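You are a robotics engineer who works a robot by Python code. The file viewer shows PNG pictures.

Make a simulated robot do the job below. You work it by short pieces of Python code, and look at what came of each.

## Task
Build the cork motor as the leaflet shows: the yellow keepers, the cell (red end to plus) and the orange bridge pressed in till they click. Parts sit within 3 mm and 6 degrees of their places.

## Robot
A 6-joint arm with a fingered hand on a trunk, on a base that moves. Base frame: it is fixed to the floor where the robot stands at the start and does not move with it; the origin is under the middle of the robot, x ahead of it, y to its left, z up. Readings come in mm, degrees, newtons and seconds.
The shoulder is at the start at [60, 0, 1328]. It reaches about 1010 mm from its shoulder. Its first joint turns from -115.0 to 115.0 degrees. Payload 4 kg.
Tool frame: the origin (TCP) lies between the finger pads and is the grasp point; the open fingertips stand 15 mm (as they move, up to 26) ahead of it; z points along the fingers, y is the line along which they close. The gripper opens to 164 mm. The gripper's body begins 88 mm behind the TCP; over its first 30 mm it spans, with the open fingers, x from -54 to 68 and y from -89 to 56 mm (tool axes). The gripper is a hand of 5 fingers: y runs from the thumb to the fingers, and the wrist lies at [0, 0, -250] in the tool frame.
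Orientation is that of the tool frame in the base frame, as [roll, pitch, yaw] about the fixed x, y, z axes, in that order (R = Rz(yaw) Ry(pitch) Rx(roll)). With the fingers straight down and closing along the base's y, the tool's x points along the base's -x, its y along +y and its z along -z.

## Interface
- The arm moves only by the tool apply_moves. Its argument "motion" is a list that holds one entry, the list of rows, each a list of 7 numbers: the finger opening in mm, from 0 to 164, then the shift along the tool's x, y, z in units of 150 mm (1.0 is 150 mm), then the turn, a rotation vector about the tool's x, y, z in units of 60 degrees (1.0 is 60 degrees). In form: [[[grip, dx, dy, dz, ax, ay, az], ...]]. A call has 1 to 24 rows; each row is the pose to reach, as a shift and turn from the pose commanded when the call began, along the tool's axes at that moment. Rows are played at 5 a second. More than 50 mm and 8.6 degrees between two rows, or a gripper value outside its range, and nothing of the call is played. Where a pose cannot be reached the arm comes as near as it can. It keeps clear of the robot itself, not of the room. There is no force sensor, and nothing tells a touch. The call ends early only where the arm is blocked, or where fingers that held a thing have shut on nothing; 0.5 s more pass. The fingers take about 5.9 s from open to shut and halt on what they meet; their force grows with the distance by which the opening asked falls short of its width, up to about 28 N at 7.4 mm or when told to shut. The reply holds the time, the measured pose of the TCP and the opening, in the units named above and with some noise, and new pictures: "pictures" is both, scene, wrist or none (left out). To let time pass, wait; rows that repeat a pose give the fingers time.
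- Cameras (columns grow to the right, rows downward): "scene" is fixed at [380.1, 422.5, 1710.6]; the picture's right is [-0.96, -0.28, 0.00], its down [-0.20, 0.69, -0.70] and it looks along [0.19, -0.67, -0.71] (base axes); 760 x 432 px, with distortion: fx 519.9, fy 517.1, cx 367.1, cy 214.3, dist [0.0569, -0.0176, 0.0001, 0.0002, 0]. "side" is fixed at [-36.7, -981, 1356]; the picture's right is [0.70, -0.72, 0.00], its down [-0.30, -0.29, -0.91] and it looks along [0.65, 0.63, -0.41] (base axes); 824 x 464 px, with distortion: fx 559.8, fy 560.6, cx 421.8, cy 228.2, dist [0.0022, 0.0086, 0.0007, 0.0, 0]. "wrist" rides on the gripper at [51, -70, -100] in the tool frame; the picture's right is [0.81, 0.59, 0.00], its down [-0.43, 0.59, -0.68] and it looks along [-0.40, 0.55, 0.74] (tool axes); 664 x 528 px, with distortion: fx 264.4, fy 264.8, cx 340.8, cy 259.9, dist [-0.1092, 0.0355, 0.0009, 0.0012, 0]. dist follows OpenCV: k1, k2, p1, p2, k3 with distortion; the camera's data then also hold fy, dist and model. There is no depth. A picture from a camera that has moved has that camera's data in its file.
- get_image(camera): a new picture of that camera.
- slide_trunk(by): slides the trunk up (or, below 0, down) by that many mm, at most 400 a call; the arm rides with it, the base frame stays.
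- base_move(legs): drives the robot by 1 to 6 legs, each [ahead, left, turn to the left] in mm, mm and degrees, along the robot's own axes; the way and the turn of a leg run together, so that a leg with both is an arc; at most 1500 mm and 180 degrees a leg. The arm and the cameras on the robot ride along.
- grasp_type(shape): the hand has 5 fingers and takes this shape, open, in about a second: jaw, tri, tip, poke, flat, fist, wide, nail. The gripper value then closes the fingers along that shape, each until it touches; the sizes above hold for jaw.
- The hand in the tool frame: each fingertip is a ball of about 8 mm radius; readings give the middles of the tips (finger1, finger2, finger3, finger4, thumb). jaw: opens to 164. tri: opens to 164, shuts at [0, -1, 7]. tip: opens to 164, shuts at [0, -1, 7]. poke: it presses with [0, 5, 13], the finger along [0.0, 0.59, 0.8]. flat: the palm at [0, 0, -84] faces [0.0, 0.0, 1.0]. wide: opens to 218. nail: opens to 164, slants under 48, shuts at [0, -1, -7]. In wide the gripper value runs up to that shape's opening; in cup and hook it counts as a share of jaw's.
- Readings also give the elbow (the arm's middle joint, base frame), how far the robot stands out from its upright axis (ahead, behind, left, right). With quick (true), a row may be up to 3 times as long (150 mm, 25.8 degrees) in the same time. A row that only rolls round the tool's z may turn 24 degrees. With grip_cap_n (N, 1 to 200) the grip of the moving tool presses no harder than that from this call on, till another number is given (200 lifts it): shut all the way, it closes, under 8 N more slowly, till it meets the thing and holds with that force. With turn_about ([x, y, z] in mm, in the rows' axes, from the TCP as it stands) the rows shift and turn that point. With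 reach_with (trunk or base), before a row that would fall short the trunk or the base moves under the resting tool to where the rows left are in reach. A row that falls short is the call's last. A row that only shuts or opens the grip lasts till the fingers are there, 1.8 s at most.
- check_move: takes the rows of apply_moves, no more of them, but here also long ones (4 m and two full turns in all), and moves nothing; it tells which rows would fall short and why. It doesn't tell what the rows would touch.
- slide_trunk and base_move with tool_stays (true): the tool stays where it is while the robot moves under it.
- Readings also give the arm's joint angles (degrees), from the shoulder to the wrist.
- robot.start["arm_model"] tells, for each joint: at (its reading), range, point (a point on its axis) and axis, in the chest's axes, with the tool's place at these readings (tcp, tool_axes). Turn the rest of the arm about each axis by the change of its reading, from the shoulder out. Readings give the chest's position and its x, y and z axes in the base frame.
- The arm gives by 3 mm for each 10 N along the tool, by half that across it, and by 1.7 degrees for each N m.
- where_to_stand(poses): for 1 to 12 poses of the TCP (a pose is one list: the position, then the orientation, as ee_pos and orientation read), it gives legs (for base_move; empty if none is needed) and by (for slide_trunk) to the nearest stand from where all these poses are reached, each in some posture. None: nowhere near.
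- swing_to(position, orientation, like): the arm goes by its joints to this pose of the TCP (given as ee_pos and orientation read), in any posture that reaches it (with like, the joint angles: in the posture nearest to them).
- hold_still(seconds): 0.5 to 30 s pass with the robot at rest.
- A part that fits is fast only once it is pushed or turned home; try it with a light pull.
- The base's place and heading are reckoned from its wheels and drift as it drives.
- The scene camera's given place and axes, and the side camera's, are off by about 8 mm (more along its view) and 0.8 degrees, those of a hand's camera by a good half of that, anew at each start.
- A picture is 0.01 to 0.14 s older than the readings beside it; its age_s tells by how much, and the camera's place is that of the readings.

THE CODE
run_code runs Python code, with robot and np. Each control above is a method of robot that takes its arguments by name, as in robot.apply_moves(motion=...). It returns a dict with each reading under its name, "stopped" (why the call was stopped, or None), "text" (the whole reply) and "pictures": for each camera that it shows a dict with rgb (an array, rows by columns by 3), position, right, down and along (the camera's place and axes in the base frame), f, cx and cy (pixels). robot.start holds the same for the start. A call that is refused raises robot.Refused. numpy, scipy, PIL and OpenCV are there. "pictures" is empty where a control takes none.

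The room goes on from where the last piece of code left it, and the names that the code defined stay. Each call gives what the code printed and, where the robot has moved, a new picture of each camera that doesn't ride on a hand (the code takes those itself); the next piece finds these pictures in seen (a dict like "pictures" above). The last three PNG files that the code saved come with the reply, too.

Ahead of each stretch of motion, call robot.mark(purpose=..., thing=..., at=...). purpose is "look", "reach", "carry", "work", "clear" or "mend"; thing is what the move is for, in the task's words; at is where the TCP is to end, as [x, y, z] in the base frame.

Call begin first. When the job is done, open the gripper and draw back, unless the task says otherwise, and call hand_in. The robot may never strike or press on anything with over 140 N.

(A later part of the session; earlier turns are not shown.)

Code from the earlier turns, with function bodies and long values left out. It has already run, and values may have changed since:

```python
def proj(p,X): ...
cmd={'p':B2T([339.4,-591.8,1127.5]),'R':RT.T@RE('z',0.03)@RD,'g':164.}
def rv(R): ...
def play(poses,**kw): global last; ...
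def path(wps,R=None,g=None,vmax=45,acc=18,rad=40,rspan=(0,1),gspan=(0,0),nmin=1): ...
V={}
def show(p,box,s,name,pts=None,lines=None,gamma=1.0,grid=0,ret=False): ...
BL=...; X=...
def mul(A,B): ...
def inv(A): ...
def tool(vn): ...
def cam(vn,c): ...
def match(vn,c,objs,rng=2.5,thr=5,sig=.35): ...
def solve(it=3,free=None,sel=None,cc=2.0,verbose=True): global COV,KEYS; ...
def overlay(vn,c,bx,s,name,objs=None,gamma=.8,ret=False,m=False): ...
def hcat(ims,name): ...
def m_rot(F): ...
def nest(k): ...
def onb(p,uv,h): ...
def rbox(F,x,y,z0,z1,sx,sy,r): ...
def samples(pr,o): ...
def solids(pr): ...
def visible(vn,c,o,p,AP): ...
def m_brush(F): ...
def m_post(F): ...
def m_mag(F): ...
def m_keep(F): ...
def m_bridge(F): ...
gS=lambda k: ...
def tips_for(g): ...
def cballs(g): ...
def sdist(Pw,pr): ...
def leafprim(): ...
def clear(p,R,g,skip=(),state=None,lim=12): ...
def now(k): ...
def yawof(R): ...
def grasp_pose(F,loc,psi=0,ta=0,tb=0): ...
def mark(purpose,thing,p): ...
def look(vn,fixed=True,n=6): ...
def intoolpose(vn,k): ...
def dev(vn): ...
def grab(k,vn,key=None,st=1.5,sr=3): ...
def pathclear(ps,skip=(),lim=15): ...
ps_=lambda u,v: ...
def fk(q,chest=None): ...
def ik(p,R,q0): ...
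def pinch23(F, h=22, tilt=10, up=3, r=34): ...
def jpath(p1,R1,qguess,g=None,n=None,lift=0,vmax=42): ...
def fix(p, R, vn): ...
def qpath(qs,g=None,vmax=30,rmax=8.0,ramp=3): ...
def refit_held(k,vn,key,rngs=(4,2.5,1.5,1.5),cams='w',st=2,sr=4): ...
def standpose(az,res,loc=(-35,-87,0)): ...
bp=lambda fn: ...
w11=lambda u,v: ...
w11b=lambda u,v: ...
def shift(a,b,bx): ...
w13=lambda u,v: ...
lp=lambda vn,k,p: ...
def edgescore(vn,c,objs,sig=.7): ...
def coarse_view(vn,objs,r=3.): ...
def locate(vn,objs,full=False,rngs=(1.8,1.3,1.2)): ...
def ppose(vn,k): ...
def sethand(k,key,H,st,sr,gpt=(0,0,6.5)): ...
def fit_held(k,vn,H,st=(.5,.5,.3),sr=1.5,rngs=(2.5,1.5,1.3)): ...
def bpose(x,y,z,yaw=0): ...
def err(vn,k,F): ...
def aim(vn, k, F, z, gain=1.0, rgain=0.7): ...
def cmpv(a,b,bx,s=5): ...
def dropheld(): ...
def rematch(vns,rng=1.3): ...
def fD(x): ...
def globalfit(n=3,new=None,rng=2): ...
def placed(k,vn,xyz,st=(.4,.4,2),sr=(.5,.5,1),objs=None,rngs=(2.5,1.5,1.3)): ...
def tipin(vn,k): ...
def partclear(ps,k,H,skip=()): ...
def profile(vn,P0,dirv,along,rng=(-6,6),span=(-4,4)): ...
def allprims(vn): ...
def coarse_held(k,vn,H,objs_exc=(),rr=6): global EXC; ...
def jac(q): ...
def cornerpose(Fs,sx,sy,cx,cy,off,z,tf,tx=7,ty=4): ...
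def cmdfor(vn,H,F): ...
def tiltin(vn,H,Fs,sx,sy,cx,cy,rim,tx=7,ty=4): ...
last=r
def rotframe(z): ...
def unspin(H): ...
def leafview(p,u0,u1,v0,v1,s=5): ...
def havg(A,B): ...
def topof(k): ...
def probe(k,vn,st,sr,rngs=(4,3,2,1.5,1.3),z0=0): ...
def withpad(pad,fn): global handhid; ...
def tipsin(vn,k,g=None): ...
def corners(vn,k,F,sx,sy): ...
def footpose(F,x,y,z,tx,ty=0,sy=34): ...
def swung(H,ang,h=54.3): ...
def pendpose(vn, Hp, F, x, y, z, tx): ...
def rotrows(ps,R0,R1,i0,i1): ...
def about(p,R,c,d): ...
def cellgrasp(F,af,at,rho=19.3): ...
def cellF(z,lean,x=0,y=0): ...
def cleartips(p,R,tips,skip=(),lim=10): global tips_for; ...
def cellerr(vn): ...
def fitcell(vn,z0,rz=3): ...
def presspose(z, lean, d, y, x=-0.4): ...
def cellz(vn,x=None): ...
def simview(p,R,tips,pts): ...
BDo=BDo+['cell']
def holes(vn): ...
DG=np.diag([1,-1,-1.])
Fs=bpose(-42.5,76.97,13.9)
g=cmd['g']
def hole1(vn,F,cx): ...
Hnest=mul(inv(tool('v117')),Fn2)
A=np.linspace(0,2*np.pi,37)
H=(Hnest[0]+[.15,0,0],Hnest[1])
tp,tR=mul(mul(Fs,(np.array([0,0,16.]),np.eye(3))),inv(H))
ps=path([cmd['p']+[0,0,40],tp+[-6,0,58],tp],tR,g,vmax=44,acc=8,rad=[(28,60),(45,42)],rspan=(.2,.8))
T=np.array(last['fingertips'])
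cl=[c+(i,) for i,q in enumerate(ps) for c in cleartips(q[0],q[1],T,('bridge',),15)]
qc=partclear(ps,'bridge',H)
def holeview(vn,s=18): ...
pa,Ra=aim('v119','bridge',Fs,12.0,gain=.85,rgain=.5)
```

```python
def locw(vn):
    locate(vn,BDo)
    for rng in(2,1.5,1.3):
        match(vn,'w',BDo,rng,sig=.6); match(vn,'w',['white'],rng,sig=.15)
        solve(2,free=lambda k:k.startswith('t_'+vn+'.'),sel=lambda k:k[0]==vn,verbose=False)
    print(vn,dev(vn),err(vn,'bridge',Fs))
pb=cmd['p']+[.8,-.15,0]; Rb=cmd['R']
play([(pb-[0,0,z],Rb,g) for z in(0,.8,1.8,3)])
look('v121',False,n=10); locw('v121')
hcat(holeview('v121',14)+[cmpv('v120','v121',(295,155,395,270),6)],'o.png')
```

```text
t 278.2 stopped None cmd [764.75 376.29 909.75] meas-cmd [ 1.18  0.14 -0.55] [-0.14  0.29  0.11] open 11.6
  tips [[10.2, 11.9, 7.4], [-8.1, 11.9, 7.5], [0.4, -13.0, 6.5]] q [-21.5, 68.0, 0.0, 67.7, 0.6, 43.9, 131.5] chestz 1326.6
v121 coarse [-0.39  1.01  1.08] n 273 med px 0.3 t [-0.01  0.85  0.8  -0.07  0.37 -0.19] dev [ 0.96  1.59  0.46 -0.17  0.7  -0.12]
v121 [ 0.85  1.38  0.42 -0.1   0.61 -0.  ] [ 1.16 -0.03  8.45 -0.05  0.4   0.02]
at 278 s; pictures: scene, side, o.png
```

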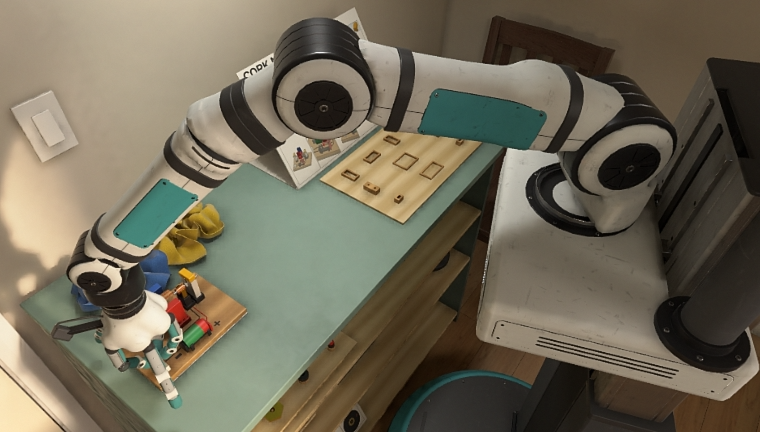

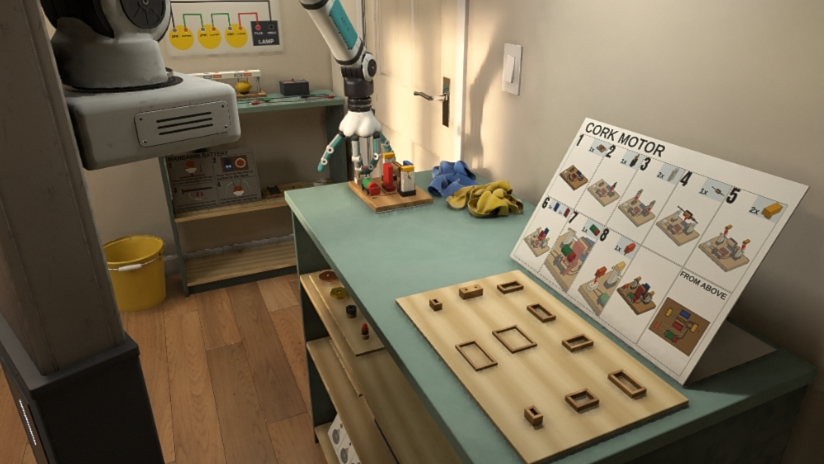

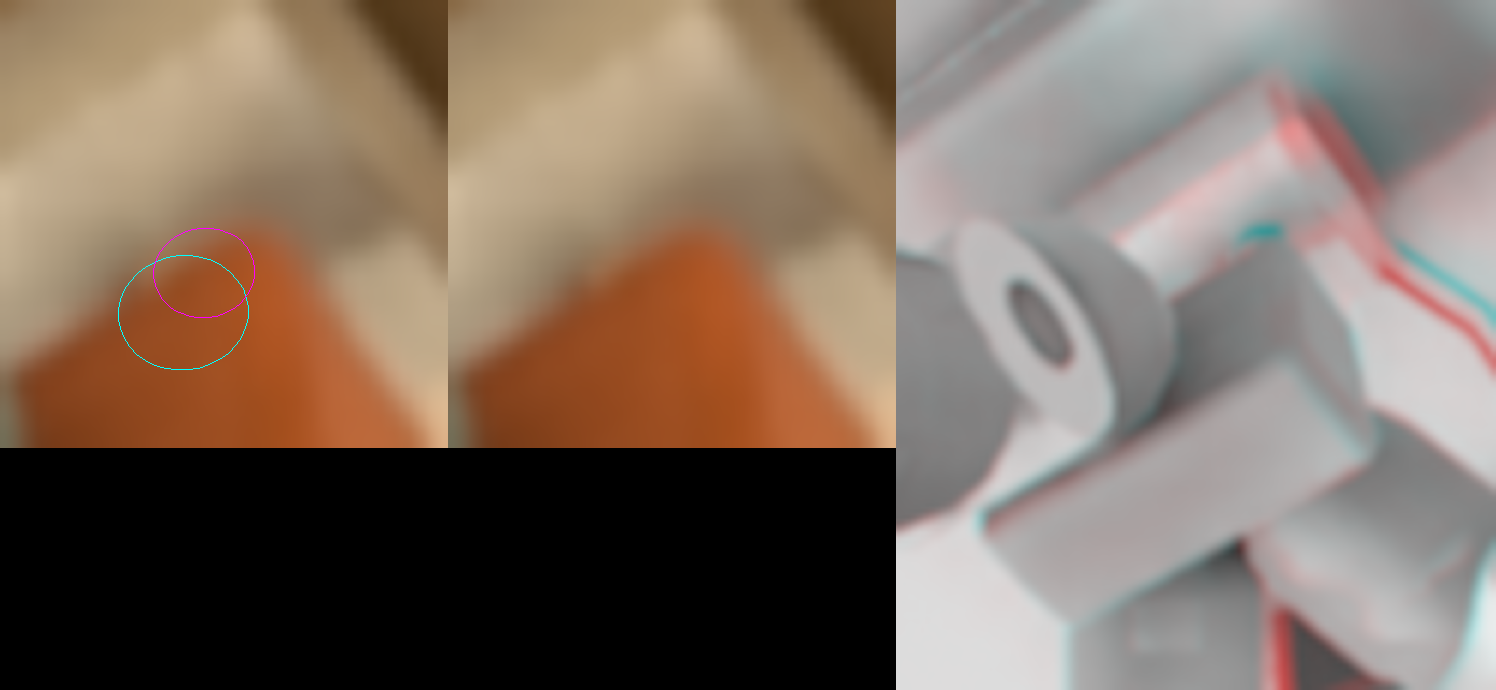

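```python
pb=cmd['p']+[-.5,0,0]
play([(pb-[0,0,z],Rb,g) for z in(1,2.8,4.8,6.6,7.8)])
look('v122',False,n=10); locw('v122')
hcat([withpad(-2,lambda:overlay('v122','w',(295,155,395,270),6,None,gamma=.6,ret=True)),cmpv('v120','v122',(295,155,395,270),6),cmpv('v117','v122',(295,155,395,270),6)],'o.png')
```

```text
t 279.3 stopped None cmd [764.25 376.29 901.95] meas-cmd [0.59 0.48 0.55] [-0.04  0.29  0.11] open 11.6
  tips [[10.2, 11.9, 7.4], [-8.1, 11.9, 7.5], [0.4, -13.0, 6.5]] q [-21.6, 68.7, 0.0, 67.5, 0.5, 43.4, 131.6] chestz 1326.6
v122 coarse [-0.39  1.01  1.08] n 245 med px 0.31 t [-0.08  0.69  0.69  0.02  0.38 -0.38] dev [ 0.52  1.81  1.46 -0.03  0.72 -0.26]
v122 [ 0.37  1.66  1.47 -0.05  0.62 -0.12] [ 0.16  0.24  1.7  -0.01  0.41 -0.09]
at 279 s; pictures: scene, side, o.png
```

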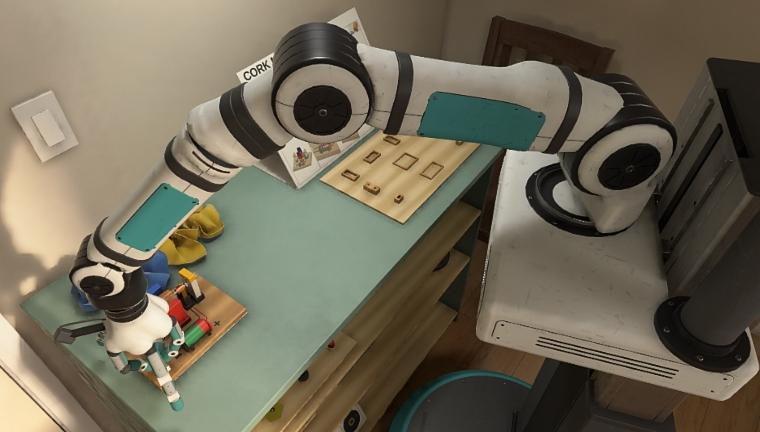

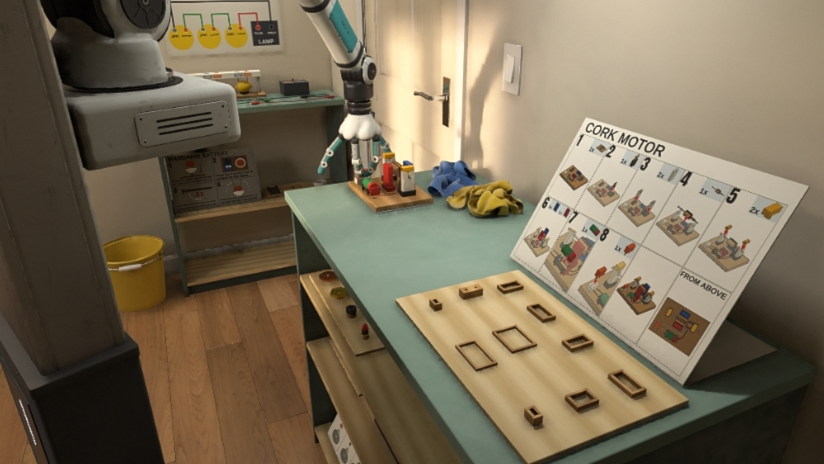

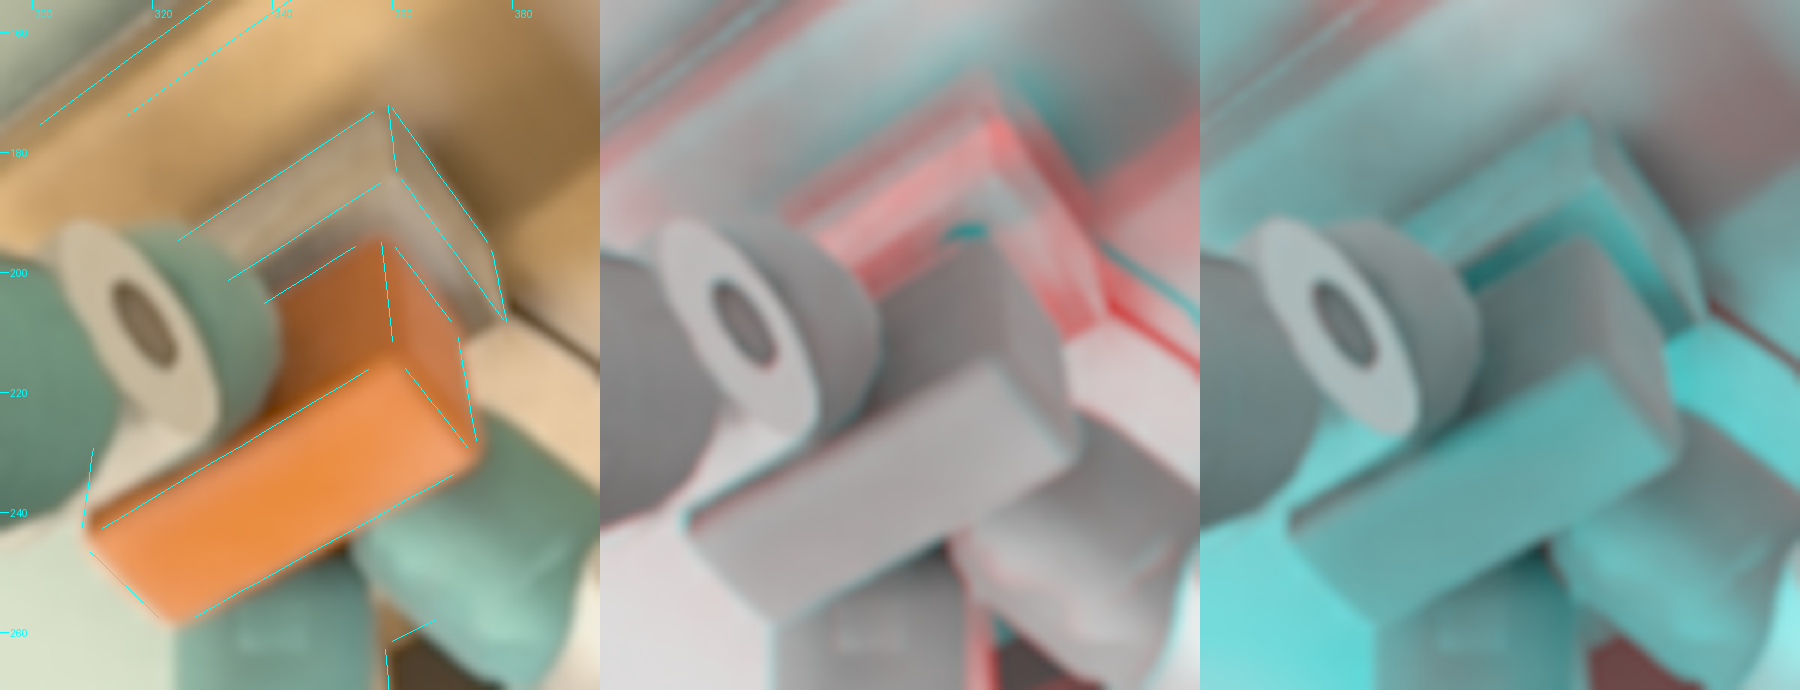

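```python
pk=cmd['p'].copy()+[-.1,-.1,0]; Rk=cmd['R']
mark('work','orange bridge',pk-[0,0,2])
play([(pk-[0,0,z],Rk,g) for z in(.3,1,2,3.5,5.5,7.5,9.3)],grip_cap_n=9)
look('v123',False,n=10); locw('v123')
def fitbr(vn):
    Hg=mul(inv(tool(vn)),mul(Fs,(np.array([0,0,.5]),np.eye(3))))
    Hx=withpad(-2,lambda:fit_held('bridge',vn,Hg,st=(.3,.3,1.5),sr=(.5,.5,.7),rngs=(3,2,1.5,1.3))); print(Hx[0],err(vn,'bridge',Fs),tipsin(vn,'bridge')[:,2]); return Hx
fitbr('v122'); fitbr('v123')
hcat([withpad(-2,lambda:overlay('v123','w',(295,155,395,270),6,None,gamma=.6,ret=True)),show(V['v123']['w'],(295,155,395,270),6,None,gamma=.6,ret=True),cmpv('v122','v123',(295,155,395,270),6)],'o.png')
```

```text
t 281.0 stopped None cmd [764.15 376.19 892.65] meas-cmd [1.56 1.11 7.05] [0.16 0.19 0.11] open 12.3
  tips [[7.2, 12.3, 5.1], [-7.8, 10.7, 6.1], [-0.2, -12.0, 5.7]] q [-21.5, 69.6, 0.0, 66.6, 0.6, 43.3, 131.5] chestz 1326.8
v123 coarse [-0.26  1.18  0.88] n 231 med px 0.29 t [ 0.08  1.45  1.05 -0.01  0.24 -0.25] dev [ 0.93  2.56  7.64  0.13  0.4  -0.17]
v123 [ 0.82  2.29  7.51  0.12  0.35 -0.04] [ 0.58  0.83 -1.55  0.17  0.14 -0.02]
held bridge d [ 0.19 -0.07 -0.96 -0.43  0.97 -1.01] n 84 med px 0.22
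[ 1.24 -0.34 20.07] [ 0.44 -0.03  1.47 -0.43 -0.97  1.01] [12.28 12.66 13.74]
held bridge d [ 0.12 -0.22 -0.19 -0.78  1.3  -0.11] n 78 med px 0.2
[ 0.74  0.13 17.58] [ 0.38  0.07  0.7  -0.79 -1.3   0.1 ] [12.04 11.48 12.16]
at 281 s; pictures: scene, side, o.png
```

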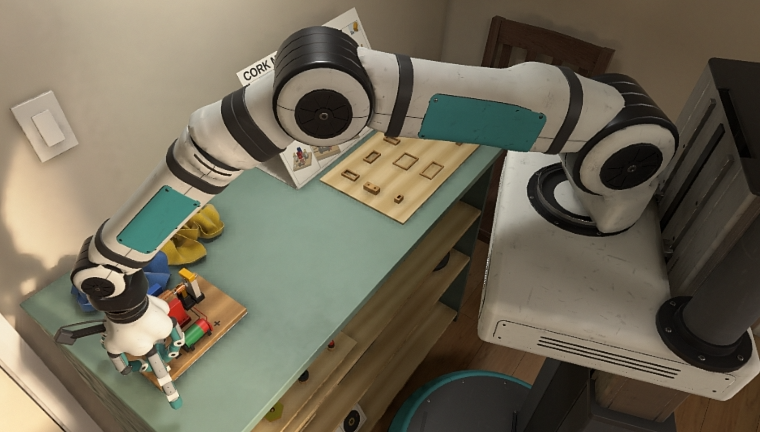

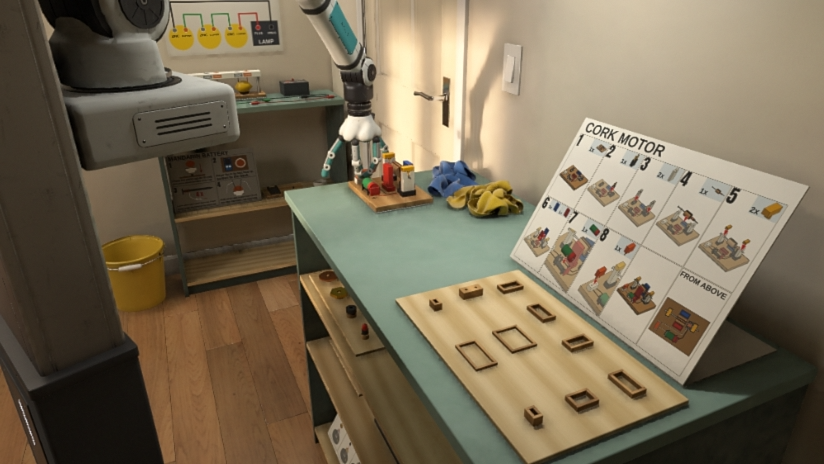

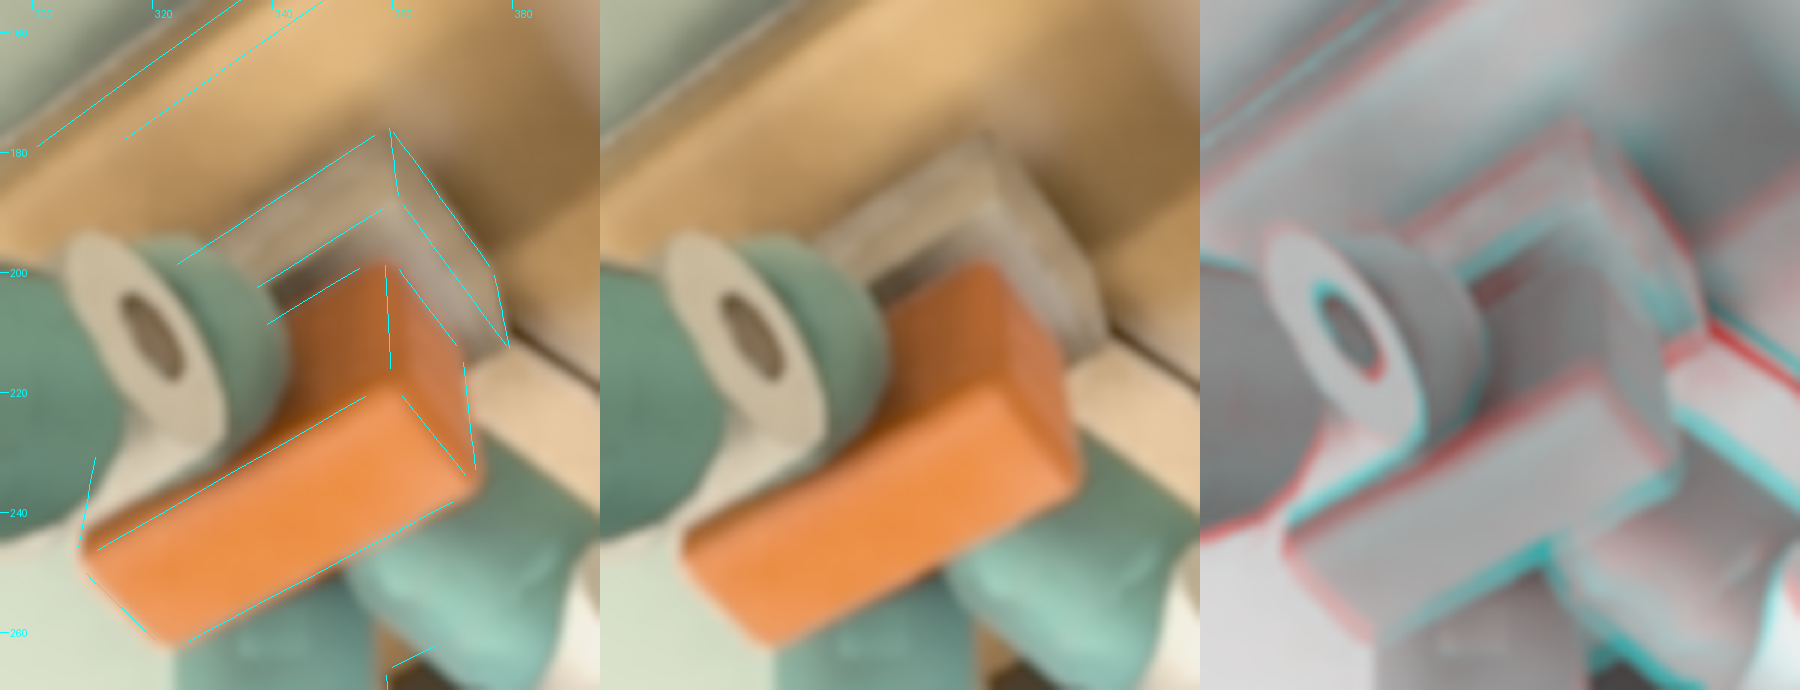

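```python
pq=cmd['p'].copy(); pq[2]=902.9
mark('work','orange bridge',pq)
play([(pq-[0,0,z],Rk,g) for z in(7,3.8,1.5,0)])
look('v124',False,n=10); locw('v124'); fitbr('v124')
hcat([withpad(-2,lambda:overlay('v124','w',(295,155,395,270),6,None,gamma=.6,ret=True)),cmpv('v123','v124',(295,155,395,270),6),cmpv('v122','v124',(295,155,395,270),6)],'o.png')
```

```text
t 282.3 stopped None cmd [764.15 376.19 902.9 ] meas-cmd [-0.31  0.42  1.1 ] [0.06 0.29 0.11] open 11.7
  tips [[8.2, 10.9, 5.7], [-7.8, 10.7, 6.1], [-0.2, -13.2, 6.8]] q [-21.5, 68.4, 0.0, 67.9, 0.6, 43.2, 131.5] chestz 1327.1
v124 coarse [-0.37  1.54  0.68] n 236 med px 0.31 t [ 0.    1.17  0.73  0.04  0.28 -0.2 ] dev [ 0.14  1.18  1.79  0.05  0.57 -0.14]
v124 [-0.02  0.97  1.62 -0.01  0.49 -0.03] [-0.48 -1.29  5.06 -0.92 -1.16  0.12]
held bridge d [-0.1  -0.38 -0.7   0.1  -0.78 -0.9 ] n 51 med px 0.55
[ 0.93 -1.56 21.46] [-0.32  0.42  1.19  0.1   0.77  0.9 ] [15.76 15.26 14.7 ]
at 282 s; pictures: scene, side, o.png
```

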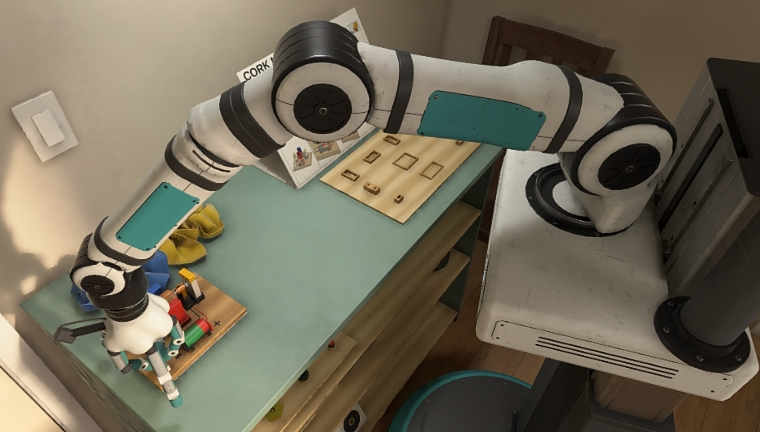

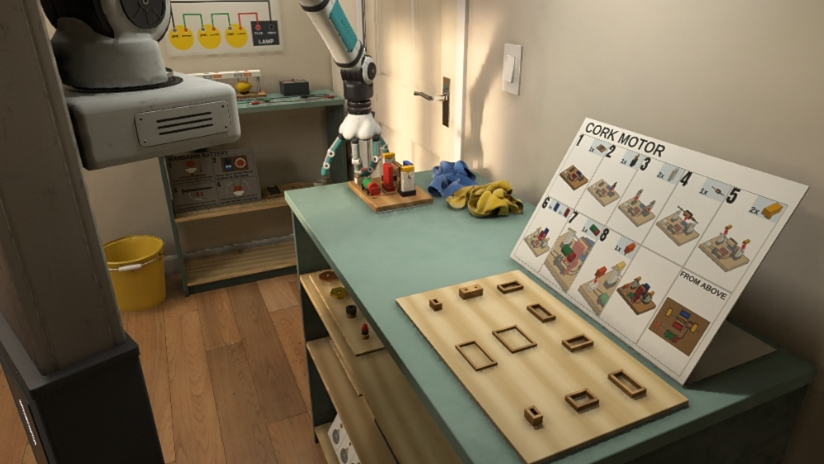

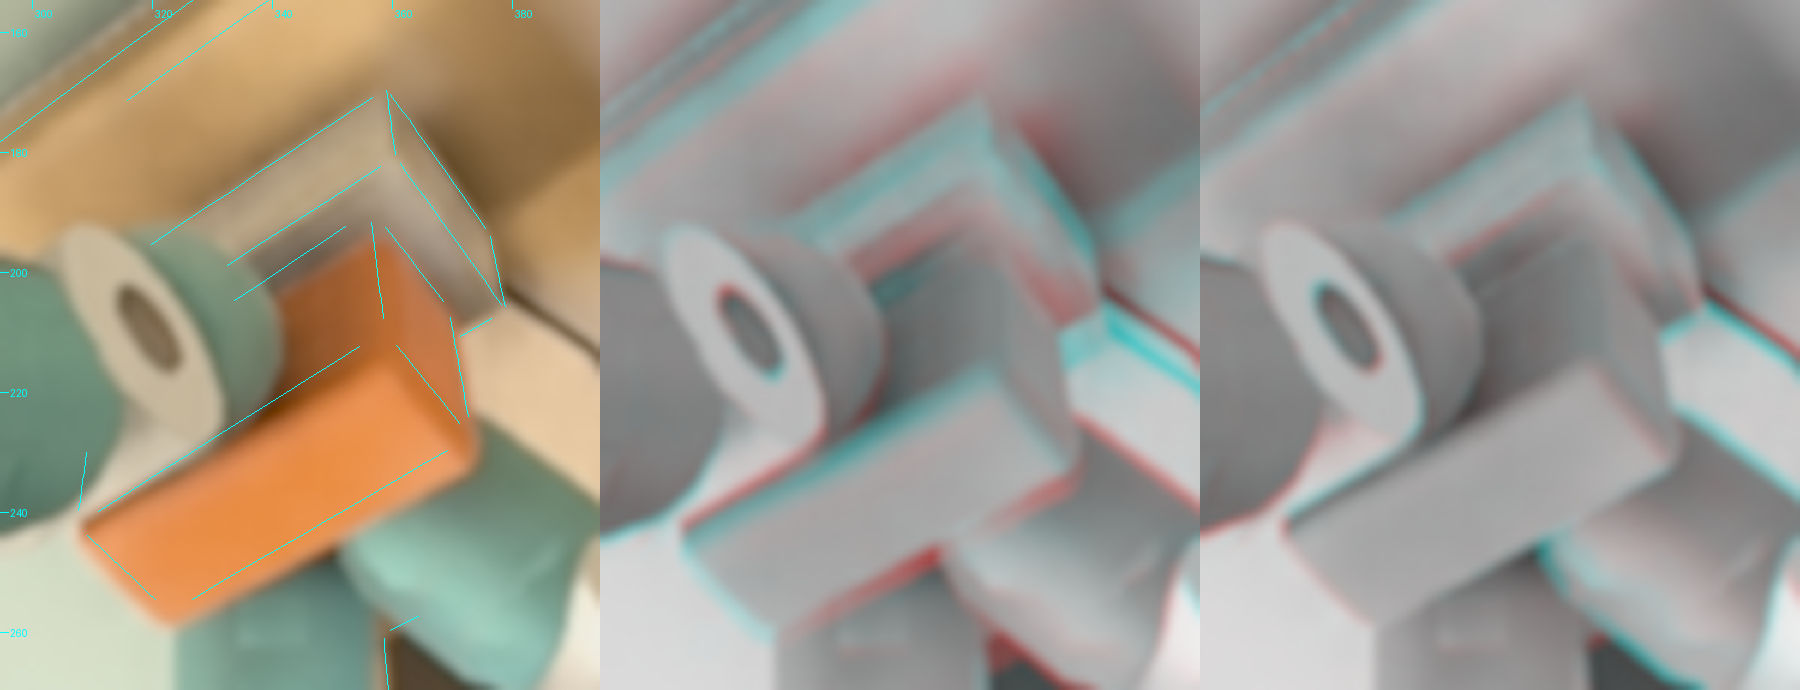

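```python
def fitbr(vn,z=.5):
    Hg=mul(inv(tool(vn)),mul(Fs,(np.array([0,0,z]),np.eye(3))))
    Hx=withpad(-2,lambda:fit_held('bridge',vn,Hg,st=(.4,.4,1.5),sr=(.7,.7,.7),rngs=(3,2,1.5,1.3))); print(Hx[0],rv(Hx[1]@DG),err(vn,'bridge',Fs),tipsin(vn,'bridge')[:,2]); return Hx
Hx=fitbr('v124',3)
pl=cmd['p']+[.3,0,9]
mark('mend','orange bridge',pl)
play([(pl-[0,0,z],Rk,g) for z in(7,4,1.3,0)],grip_cap_n=4)
look('v125',False,n=10); locw('v125'); Hy=fitbr('v125',12)
hcat(holeview('v125',14)+[cmpv('v120','v125',(295,155,395,270),6)],'o.png')
```

```text
held bridge d [-0.19  0.03 -0.75 -0.35  2.26 -1.32] n 83 med px 0.2
[ 1.54 -1.07 18.85] [-0.66  2.66 -1.4 ] [ 0.3  -0.08  3.8  -0.35 -2.26  1.31] [12.69 13.04 12.25]
t 283.6 stopped None cmd [764.45 376.19 911.9 ] meas-cmd [ 0.45 -0.14  1.1 ] [0.06 0.29 0.11] open 10.8
  tips [[9.0, 12.1, 7.0], [-7.7, 12.3, 7.4], [-0.2, -13.2, 6.8]] q [-21.5, 67.3, 0.0, 68.5, 0.5, 43.8, 131.5] chestz 1327.1
v125 coarse [-1.12  1.53  1.08] n 247 med px 0.31 t [-0.71  1.21  0.8   0.02  0.42 -0.26] dev [ 0.24  0.79  1.92 -0.01  0.72 -0.14]
v125 [ 0.17  0.57  1.89  0.06  0.67 -0.04] [ 0.77 -0.43 13.07 -0.27 -2.09  1.29]
held bridge d [ 0.09  0.95 -0.17 -0.61  0.65 -0.66] n 83 med px 0.21
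[ 1.   -0.41 19.76] [-0.99  1.22 -0.76] [ 0.23 -1.09 12.16 -0.6  -0.65  0.67] [12.37 12.32 13.2 ]
at 284 s; pictures: scene, side, o.png
```

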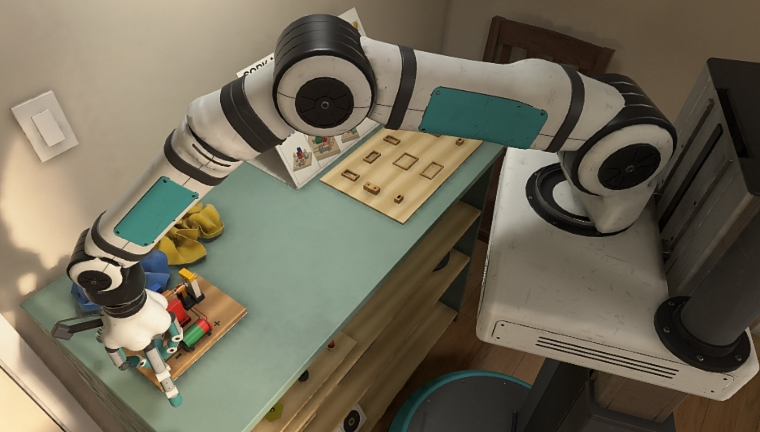

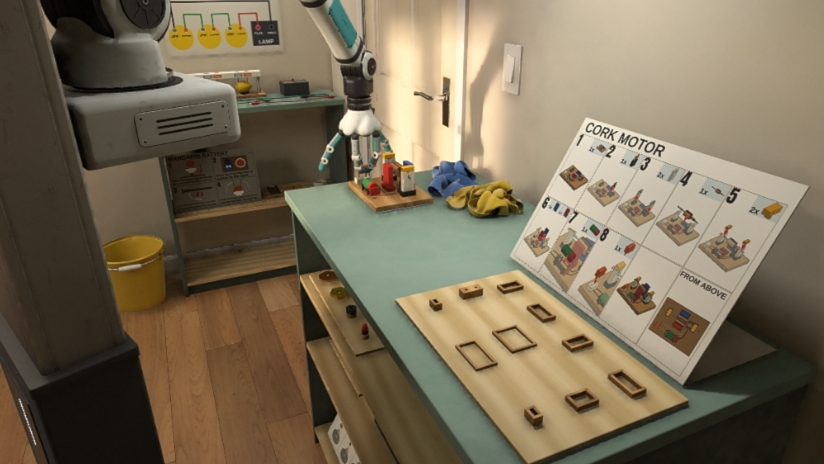

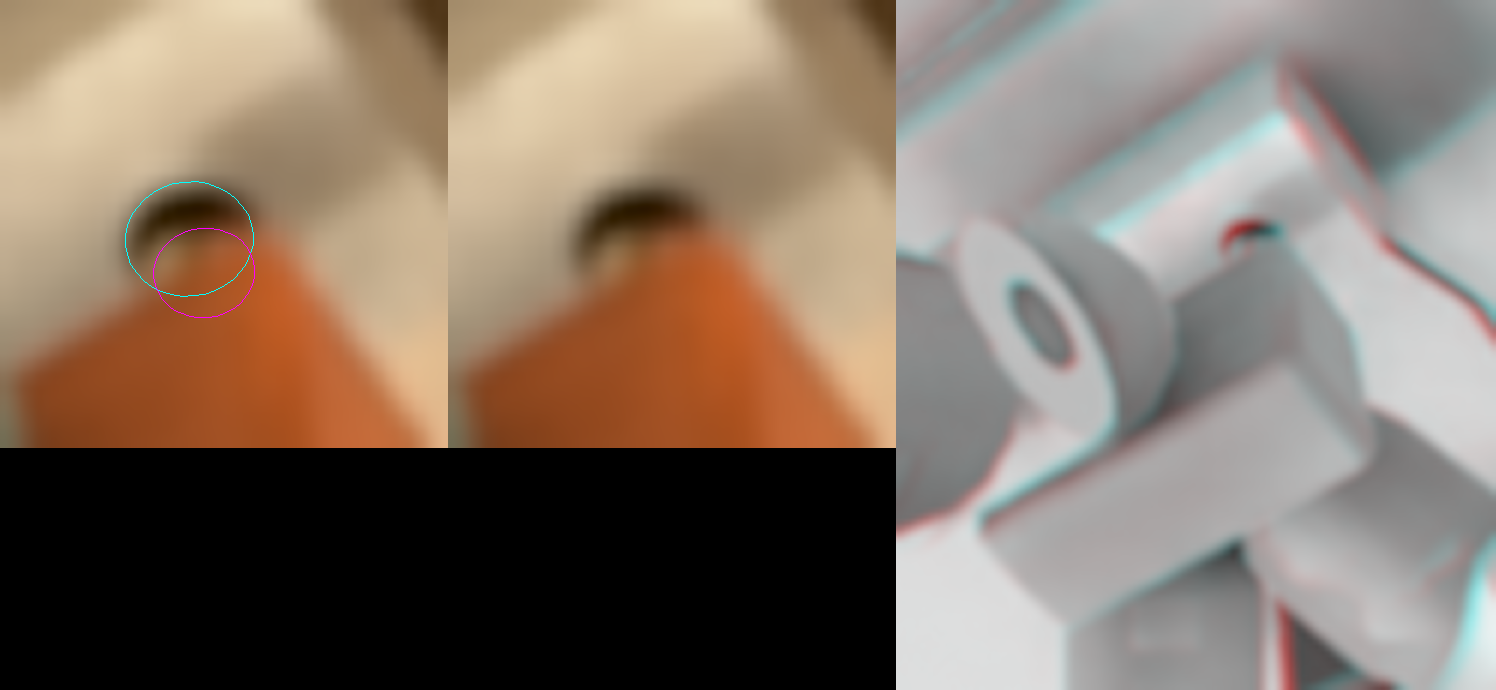

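```python
pb=cmd['p']+[0,-.1,0]
mark('mend','orange bridge',pb-[0,0,11])
play([(pb-[0,0,z],Rk,g) for z in(.6,1.4,2.4,3.6)])
look('v126',False,n=10); locw('v126'); Hy=fitbr('v126',8)
cmpv('v125','v126',(295,155,395,270),6).save('o.png')
```

```text
t 284.7 stopped None cmd [764.45 376.09 908.3 ] meas-cmd [ 0.76 -0.89  0.5 ] [0.06 0.29 0.11] open 10.8
  tips [[9.0, 12.1, 7.0], [-7.7, 12.3, 7.4], [-0.2, -13.2, 6.8]] q [-21.5, 67.9, 0.0, 68.0, 0.6, 43.7, 131.5] chestz 1327.1
v126 coarse [0.13 1.72 0.27] n 210 med px 0.31 t [ 0.37  1.73  0.44  0.08  0.24 -0.21] dev [ 0.63  1.01  0.95  0.02  0.6  -0.13]
v126 [0.46 0.78 0.8  0.   0.48 0.04] [ 0.56 -1.01  7.47 -0.66 -0.84  0.75]
held bridge d [ 0.44  0.79  0.45 -0.17  0.96 -0.92] n 78 med px 0.21
[ 1.07 -0.61 19.68] [-0.5   1.35 -0.93] [ 0.63 -0.81  7.54 -0.16 -0.96  0.92] [12.39 12.38 13.02]
at 285 s; pictures: scene, side, o.png
```

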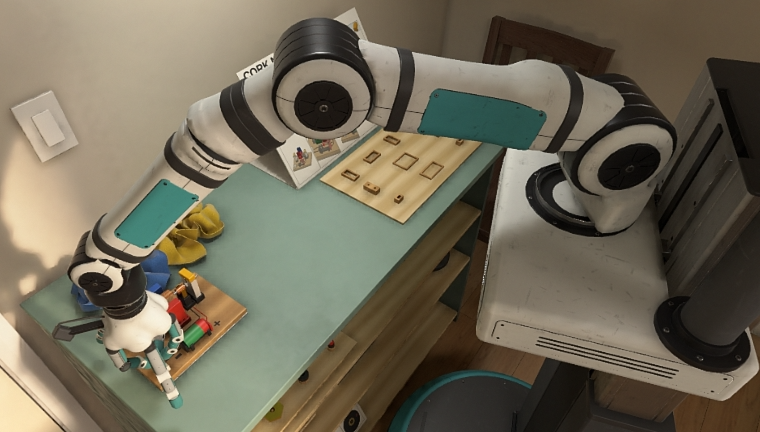

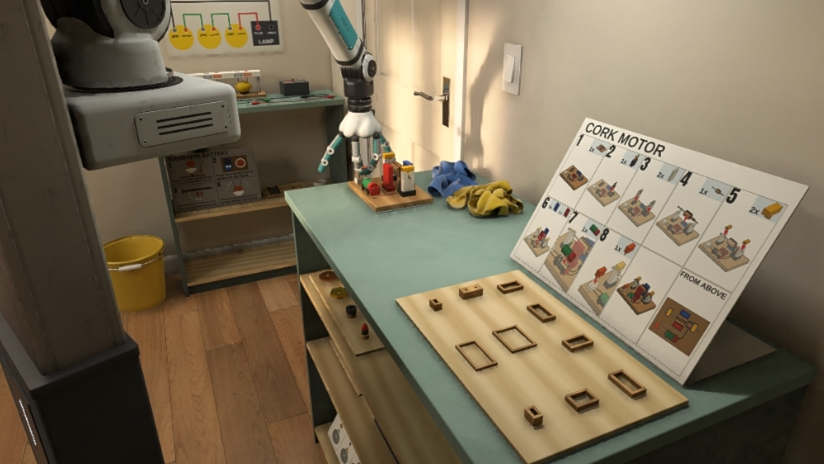

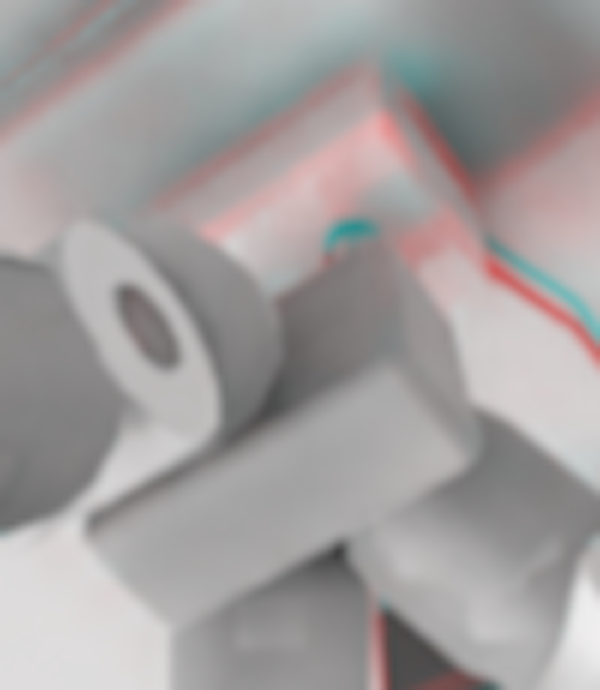

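```python
pk=cmd['p']+[-.3,.2,-7]
mark('work','orange bridge',pk)
play([(pk-[0,0,z],Rk,g) for z in(-5.5,-3.5,-1.8,-.5,.8,2.5,4.5,6.5,8.5,10.2,11.3,11.3)],grip_cap_n=13)
look('v127',False,n=10); locw('v127'); Hy=fitbr('v127',.5); print(last['fingertips'])
hcat([withpad(-2,lambda:overlay('v127','w',(295,155,395,270),6,None,gamma=.6,ret=True)),cmpv('v123','v127',(295,155,395,270),6)],'o.png')
```

```text
t 287.2 stopped None cmd [764.15 376.29 890.  ] meas-cmd [0.96 0.9  8.8 ] [0.06 0.09 0.11] open 14.4
  tips [[7.4, 11.2, 4.5], [-7.7, 10.7, 5.0], [0.2, -11.6, 5.5]] q [-21.5, 69.7, 0.0, 66.4, 0.6, 43.3, 131.5] chestz 1327.1
v127 coarse [-0.24  1.72  0.48] n 218 med px 0.3 t [ 0.14  1.42  0.49  0.03  0.21 -0.22] dev [ 0.95  2.15  9.24  0.1   0.37 -0.12]
v127 [0.84 1.85 9.05 0.07 0.32 0.01] [ 0.73  0.46 -2.51 -0.1  -1.13  0.88]
held bridge d [ 0.11 -0.12  0.03 -1.02  1.63 -0.51] n 78 med px 0.19
[ 0.73 -0.1  16.69] [-1.41  1.86 -0.56] [ 0.4  -0.06  0.48 -1.02 -1.64  0.51] [11.69 11.69 11.48]
[[89.9, -28.9, 5.2], [7.4, 11.2, 4.5], [-7.7, 10.7, 5.0], [-90.6, -29.2, 4.5], [0.2, -11.6, 5.5]]
at 287 s; pictures: scene, side, o.png
```

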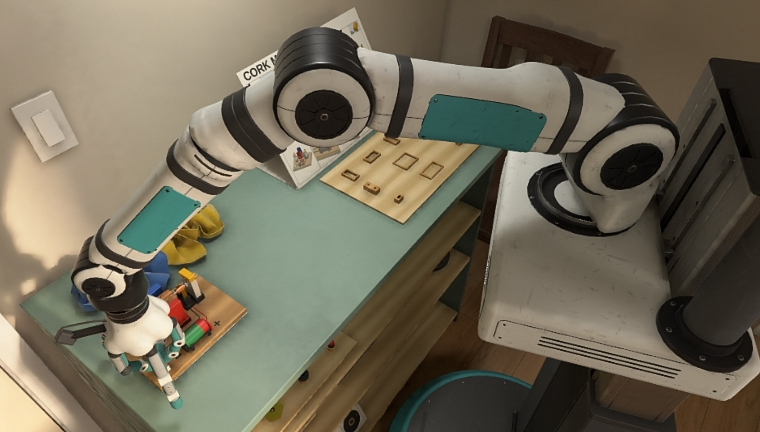

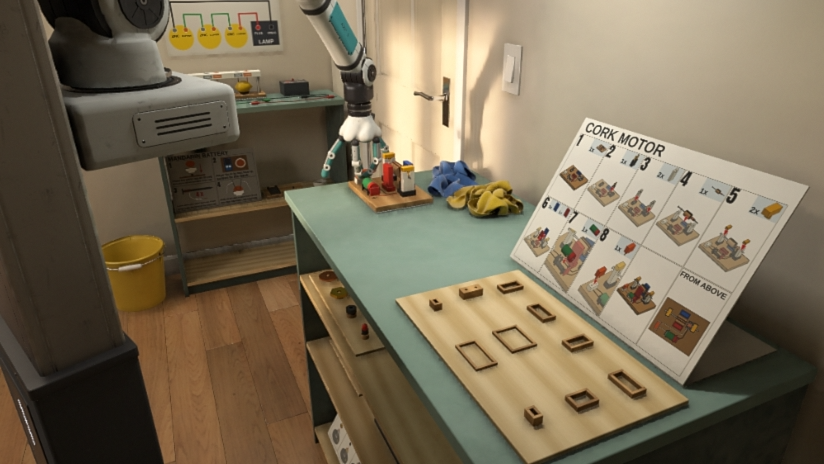

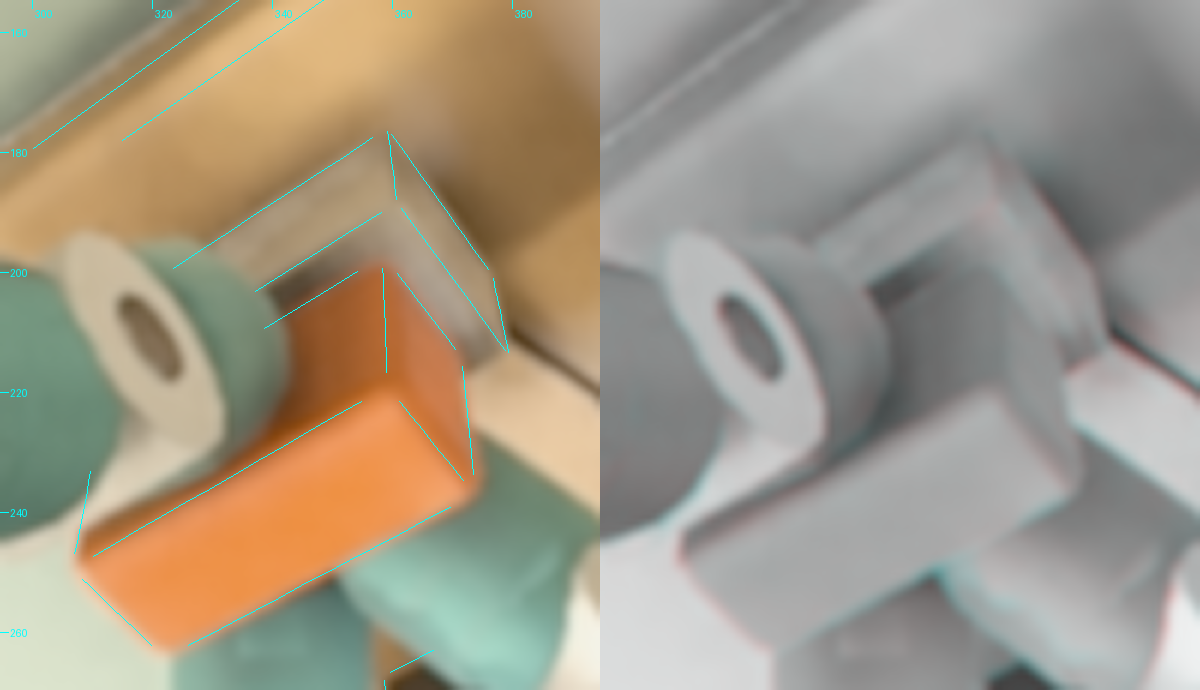

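```python
pq=cmd['p'].copy(); pq[2]=901.9
mark('work','orange bridge',pq)
play([(pq-[0,0,z],Rk,g) for z in(8.5,4.8,2.2,.9,0)])
look('v128',False,n=10); locw('v128'); Hy=fitbr('v128',1.5)
hcat([withpad(-2,lambda:overlay('v128','w',(295,155,395,270),6,None,gamma=.6,ret=True)),cmpv('v127','v128',(295,155,395,270),6),cmpv('v124','v128',(295,155,395,270),6)],'o.png')
```

```text
t 288.7 stopped None cmd [764.15 376.29 901.9 ] meas-cmd [ 2.6   0.22 -1.3 ] [-0.04  0.29  0.11] open 11.3
  tips [[6.9, 12.4, 5.5], [-6.7, 10.9, 6.0], [-0.3, -13.2, 5.8]] q [-21.5, 68.8, 0.0, 67.4, 0.6, 43.3, 131.5] chestz 1326.5
v128 coarse [-0.74  1.54  0.88] n 229 med px 0.29 t [-0.32  1.67  1.12  0.01  0.23 -0.22] dev [ 0.79  1.99 -0.03 -0.07  0.57 -0.15]
v128 [ 0.64  1.68 -0.25 -0.11  0.47 -0.04] [ 0.16 -0.27  3.08 -1.2  -1.48  0.47]
held bridge d [ 0.01 -0.12  0.97 -0.23  1.67 -0.56] n 77 med px 0.16
[ 0.93 -0.45 19.23] [-0.44  2.05 -0.65] [ 0.35  0.08  0.55 -0.23 -1.67  0.56] [13.41 13.41 13.56]
at 289 s; pictures: scene, side, o.png
```

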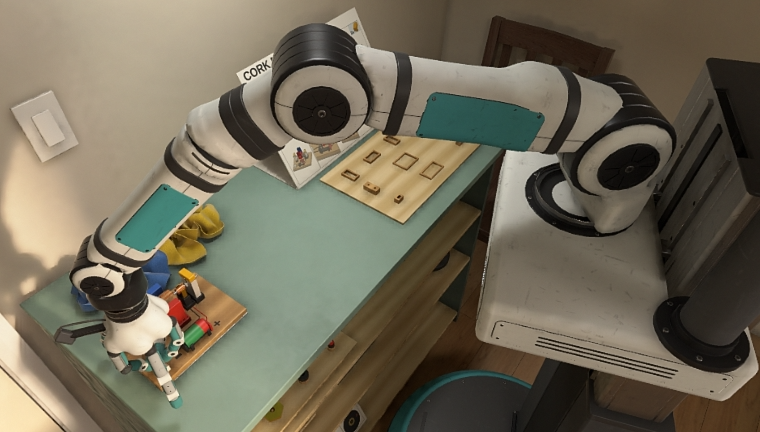

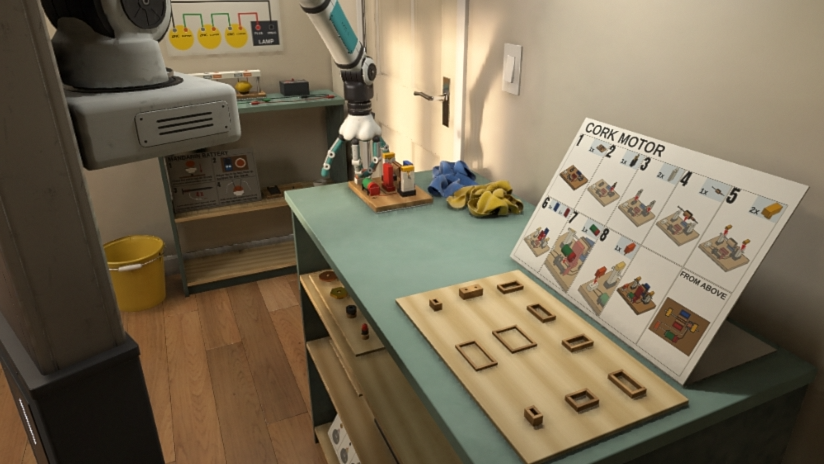

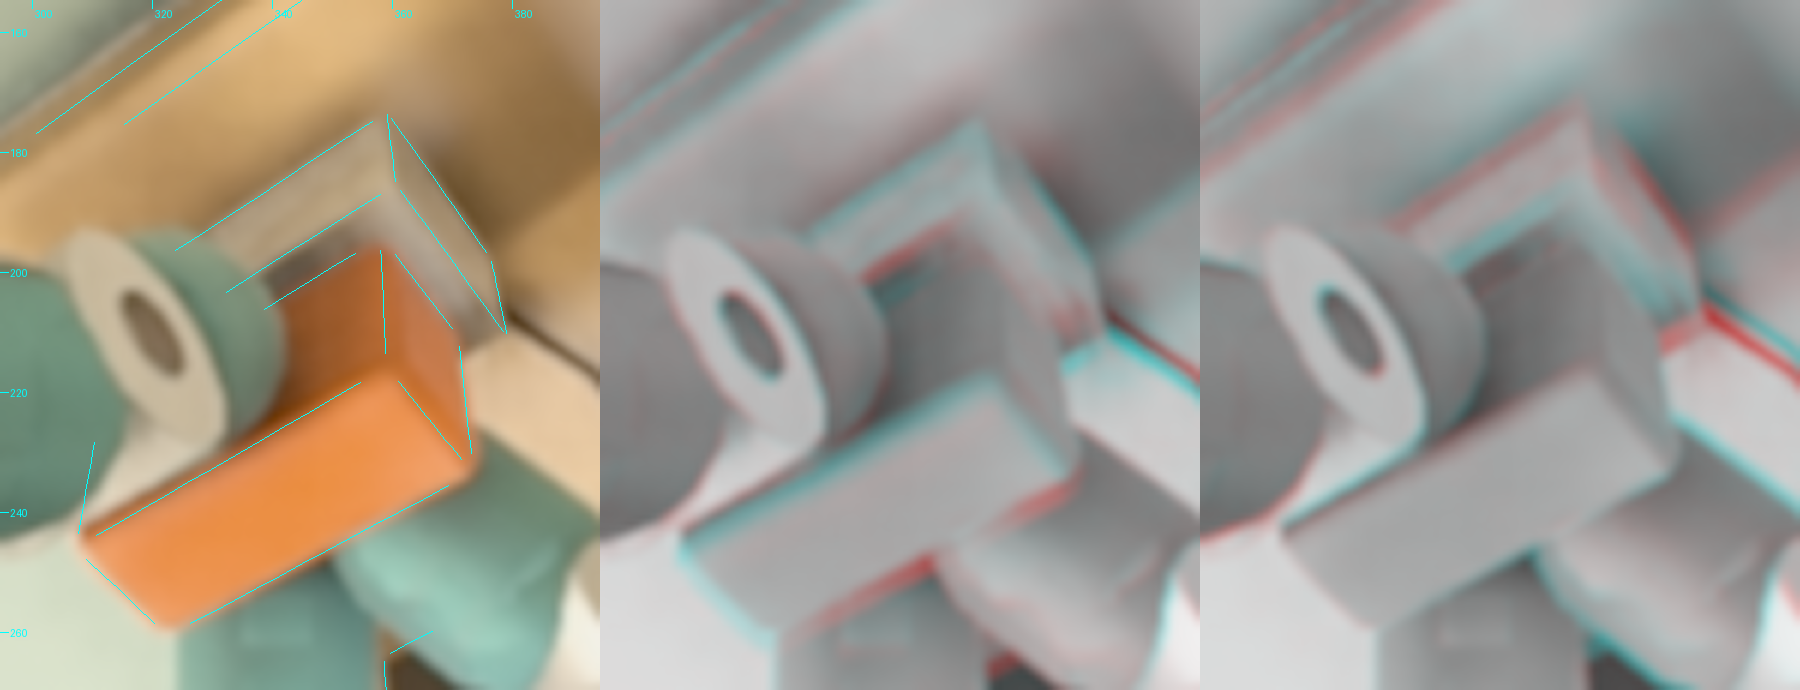

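```python
pq=pq+[0,0,1.2]
play([(pq,Rk,g)])
look('v129',False,n=10); locw('v129'); Hy=fitbr('v129',1.5)
hcat([withpad(-2,lambda:overlay('v129','w',(295,155,395,270),6,None,gamma=.6,ret=True)),cmpv('v128','v129',(295,155,395,270),6),cmpv('v124','v129',(295,155,395,270),6)],'o.png')
```

```text
t 289.4 stopped None cmd [764.15 376.29 903.1 ] meas-cmd [ 1.8   0.36 -2.  ] [0.06 0.29 0.11] open 12.1
  tips [[8.0, 10.6, 5.4], [-8.2, 11.3, 5.5], [0.3, -14.3, 7.3]] q [-21.5, 68.6, 0.0, 67.8, 0.6, 43.2, 131.5] chestz 1326.6
v129 coarse [-1.12 -0.01  0.6 ] n 214 med px 0.28 t [-0.68  0.49  1.25 -0.    0.2  -0.24] dev [ 0.66  1.3  -0.29  0.01  0.54 -0.14]
v129 [ 0.5   1.01 -0.47 -0.04  0.47 -0.02] [ 0.21 -0.56  1.52 -0.15 -1.67  0.58]
held bridge d [-0.07  0.02  1.03 -0.29  1.68 -0.54] n 85 med px 0.19
[ 1.01 -0.94 20.26] [-0.57  2.06 -0.61] [ 0.28 -0.07  0.49 -0.29 -1.68  0.54] [14.49 14.96 13.11]
at 289 s; pictures: scene, side, o.png
```

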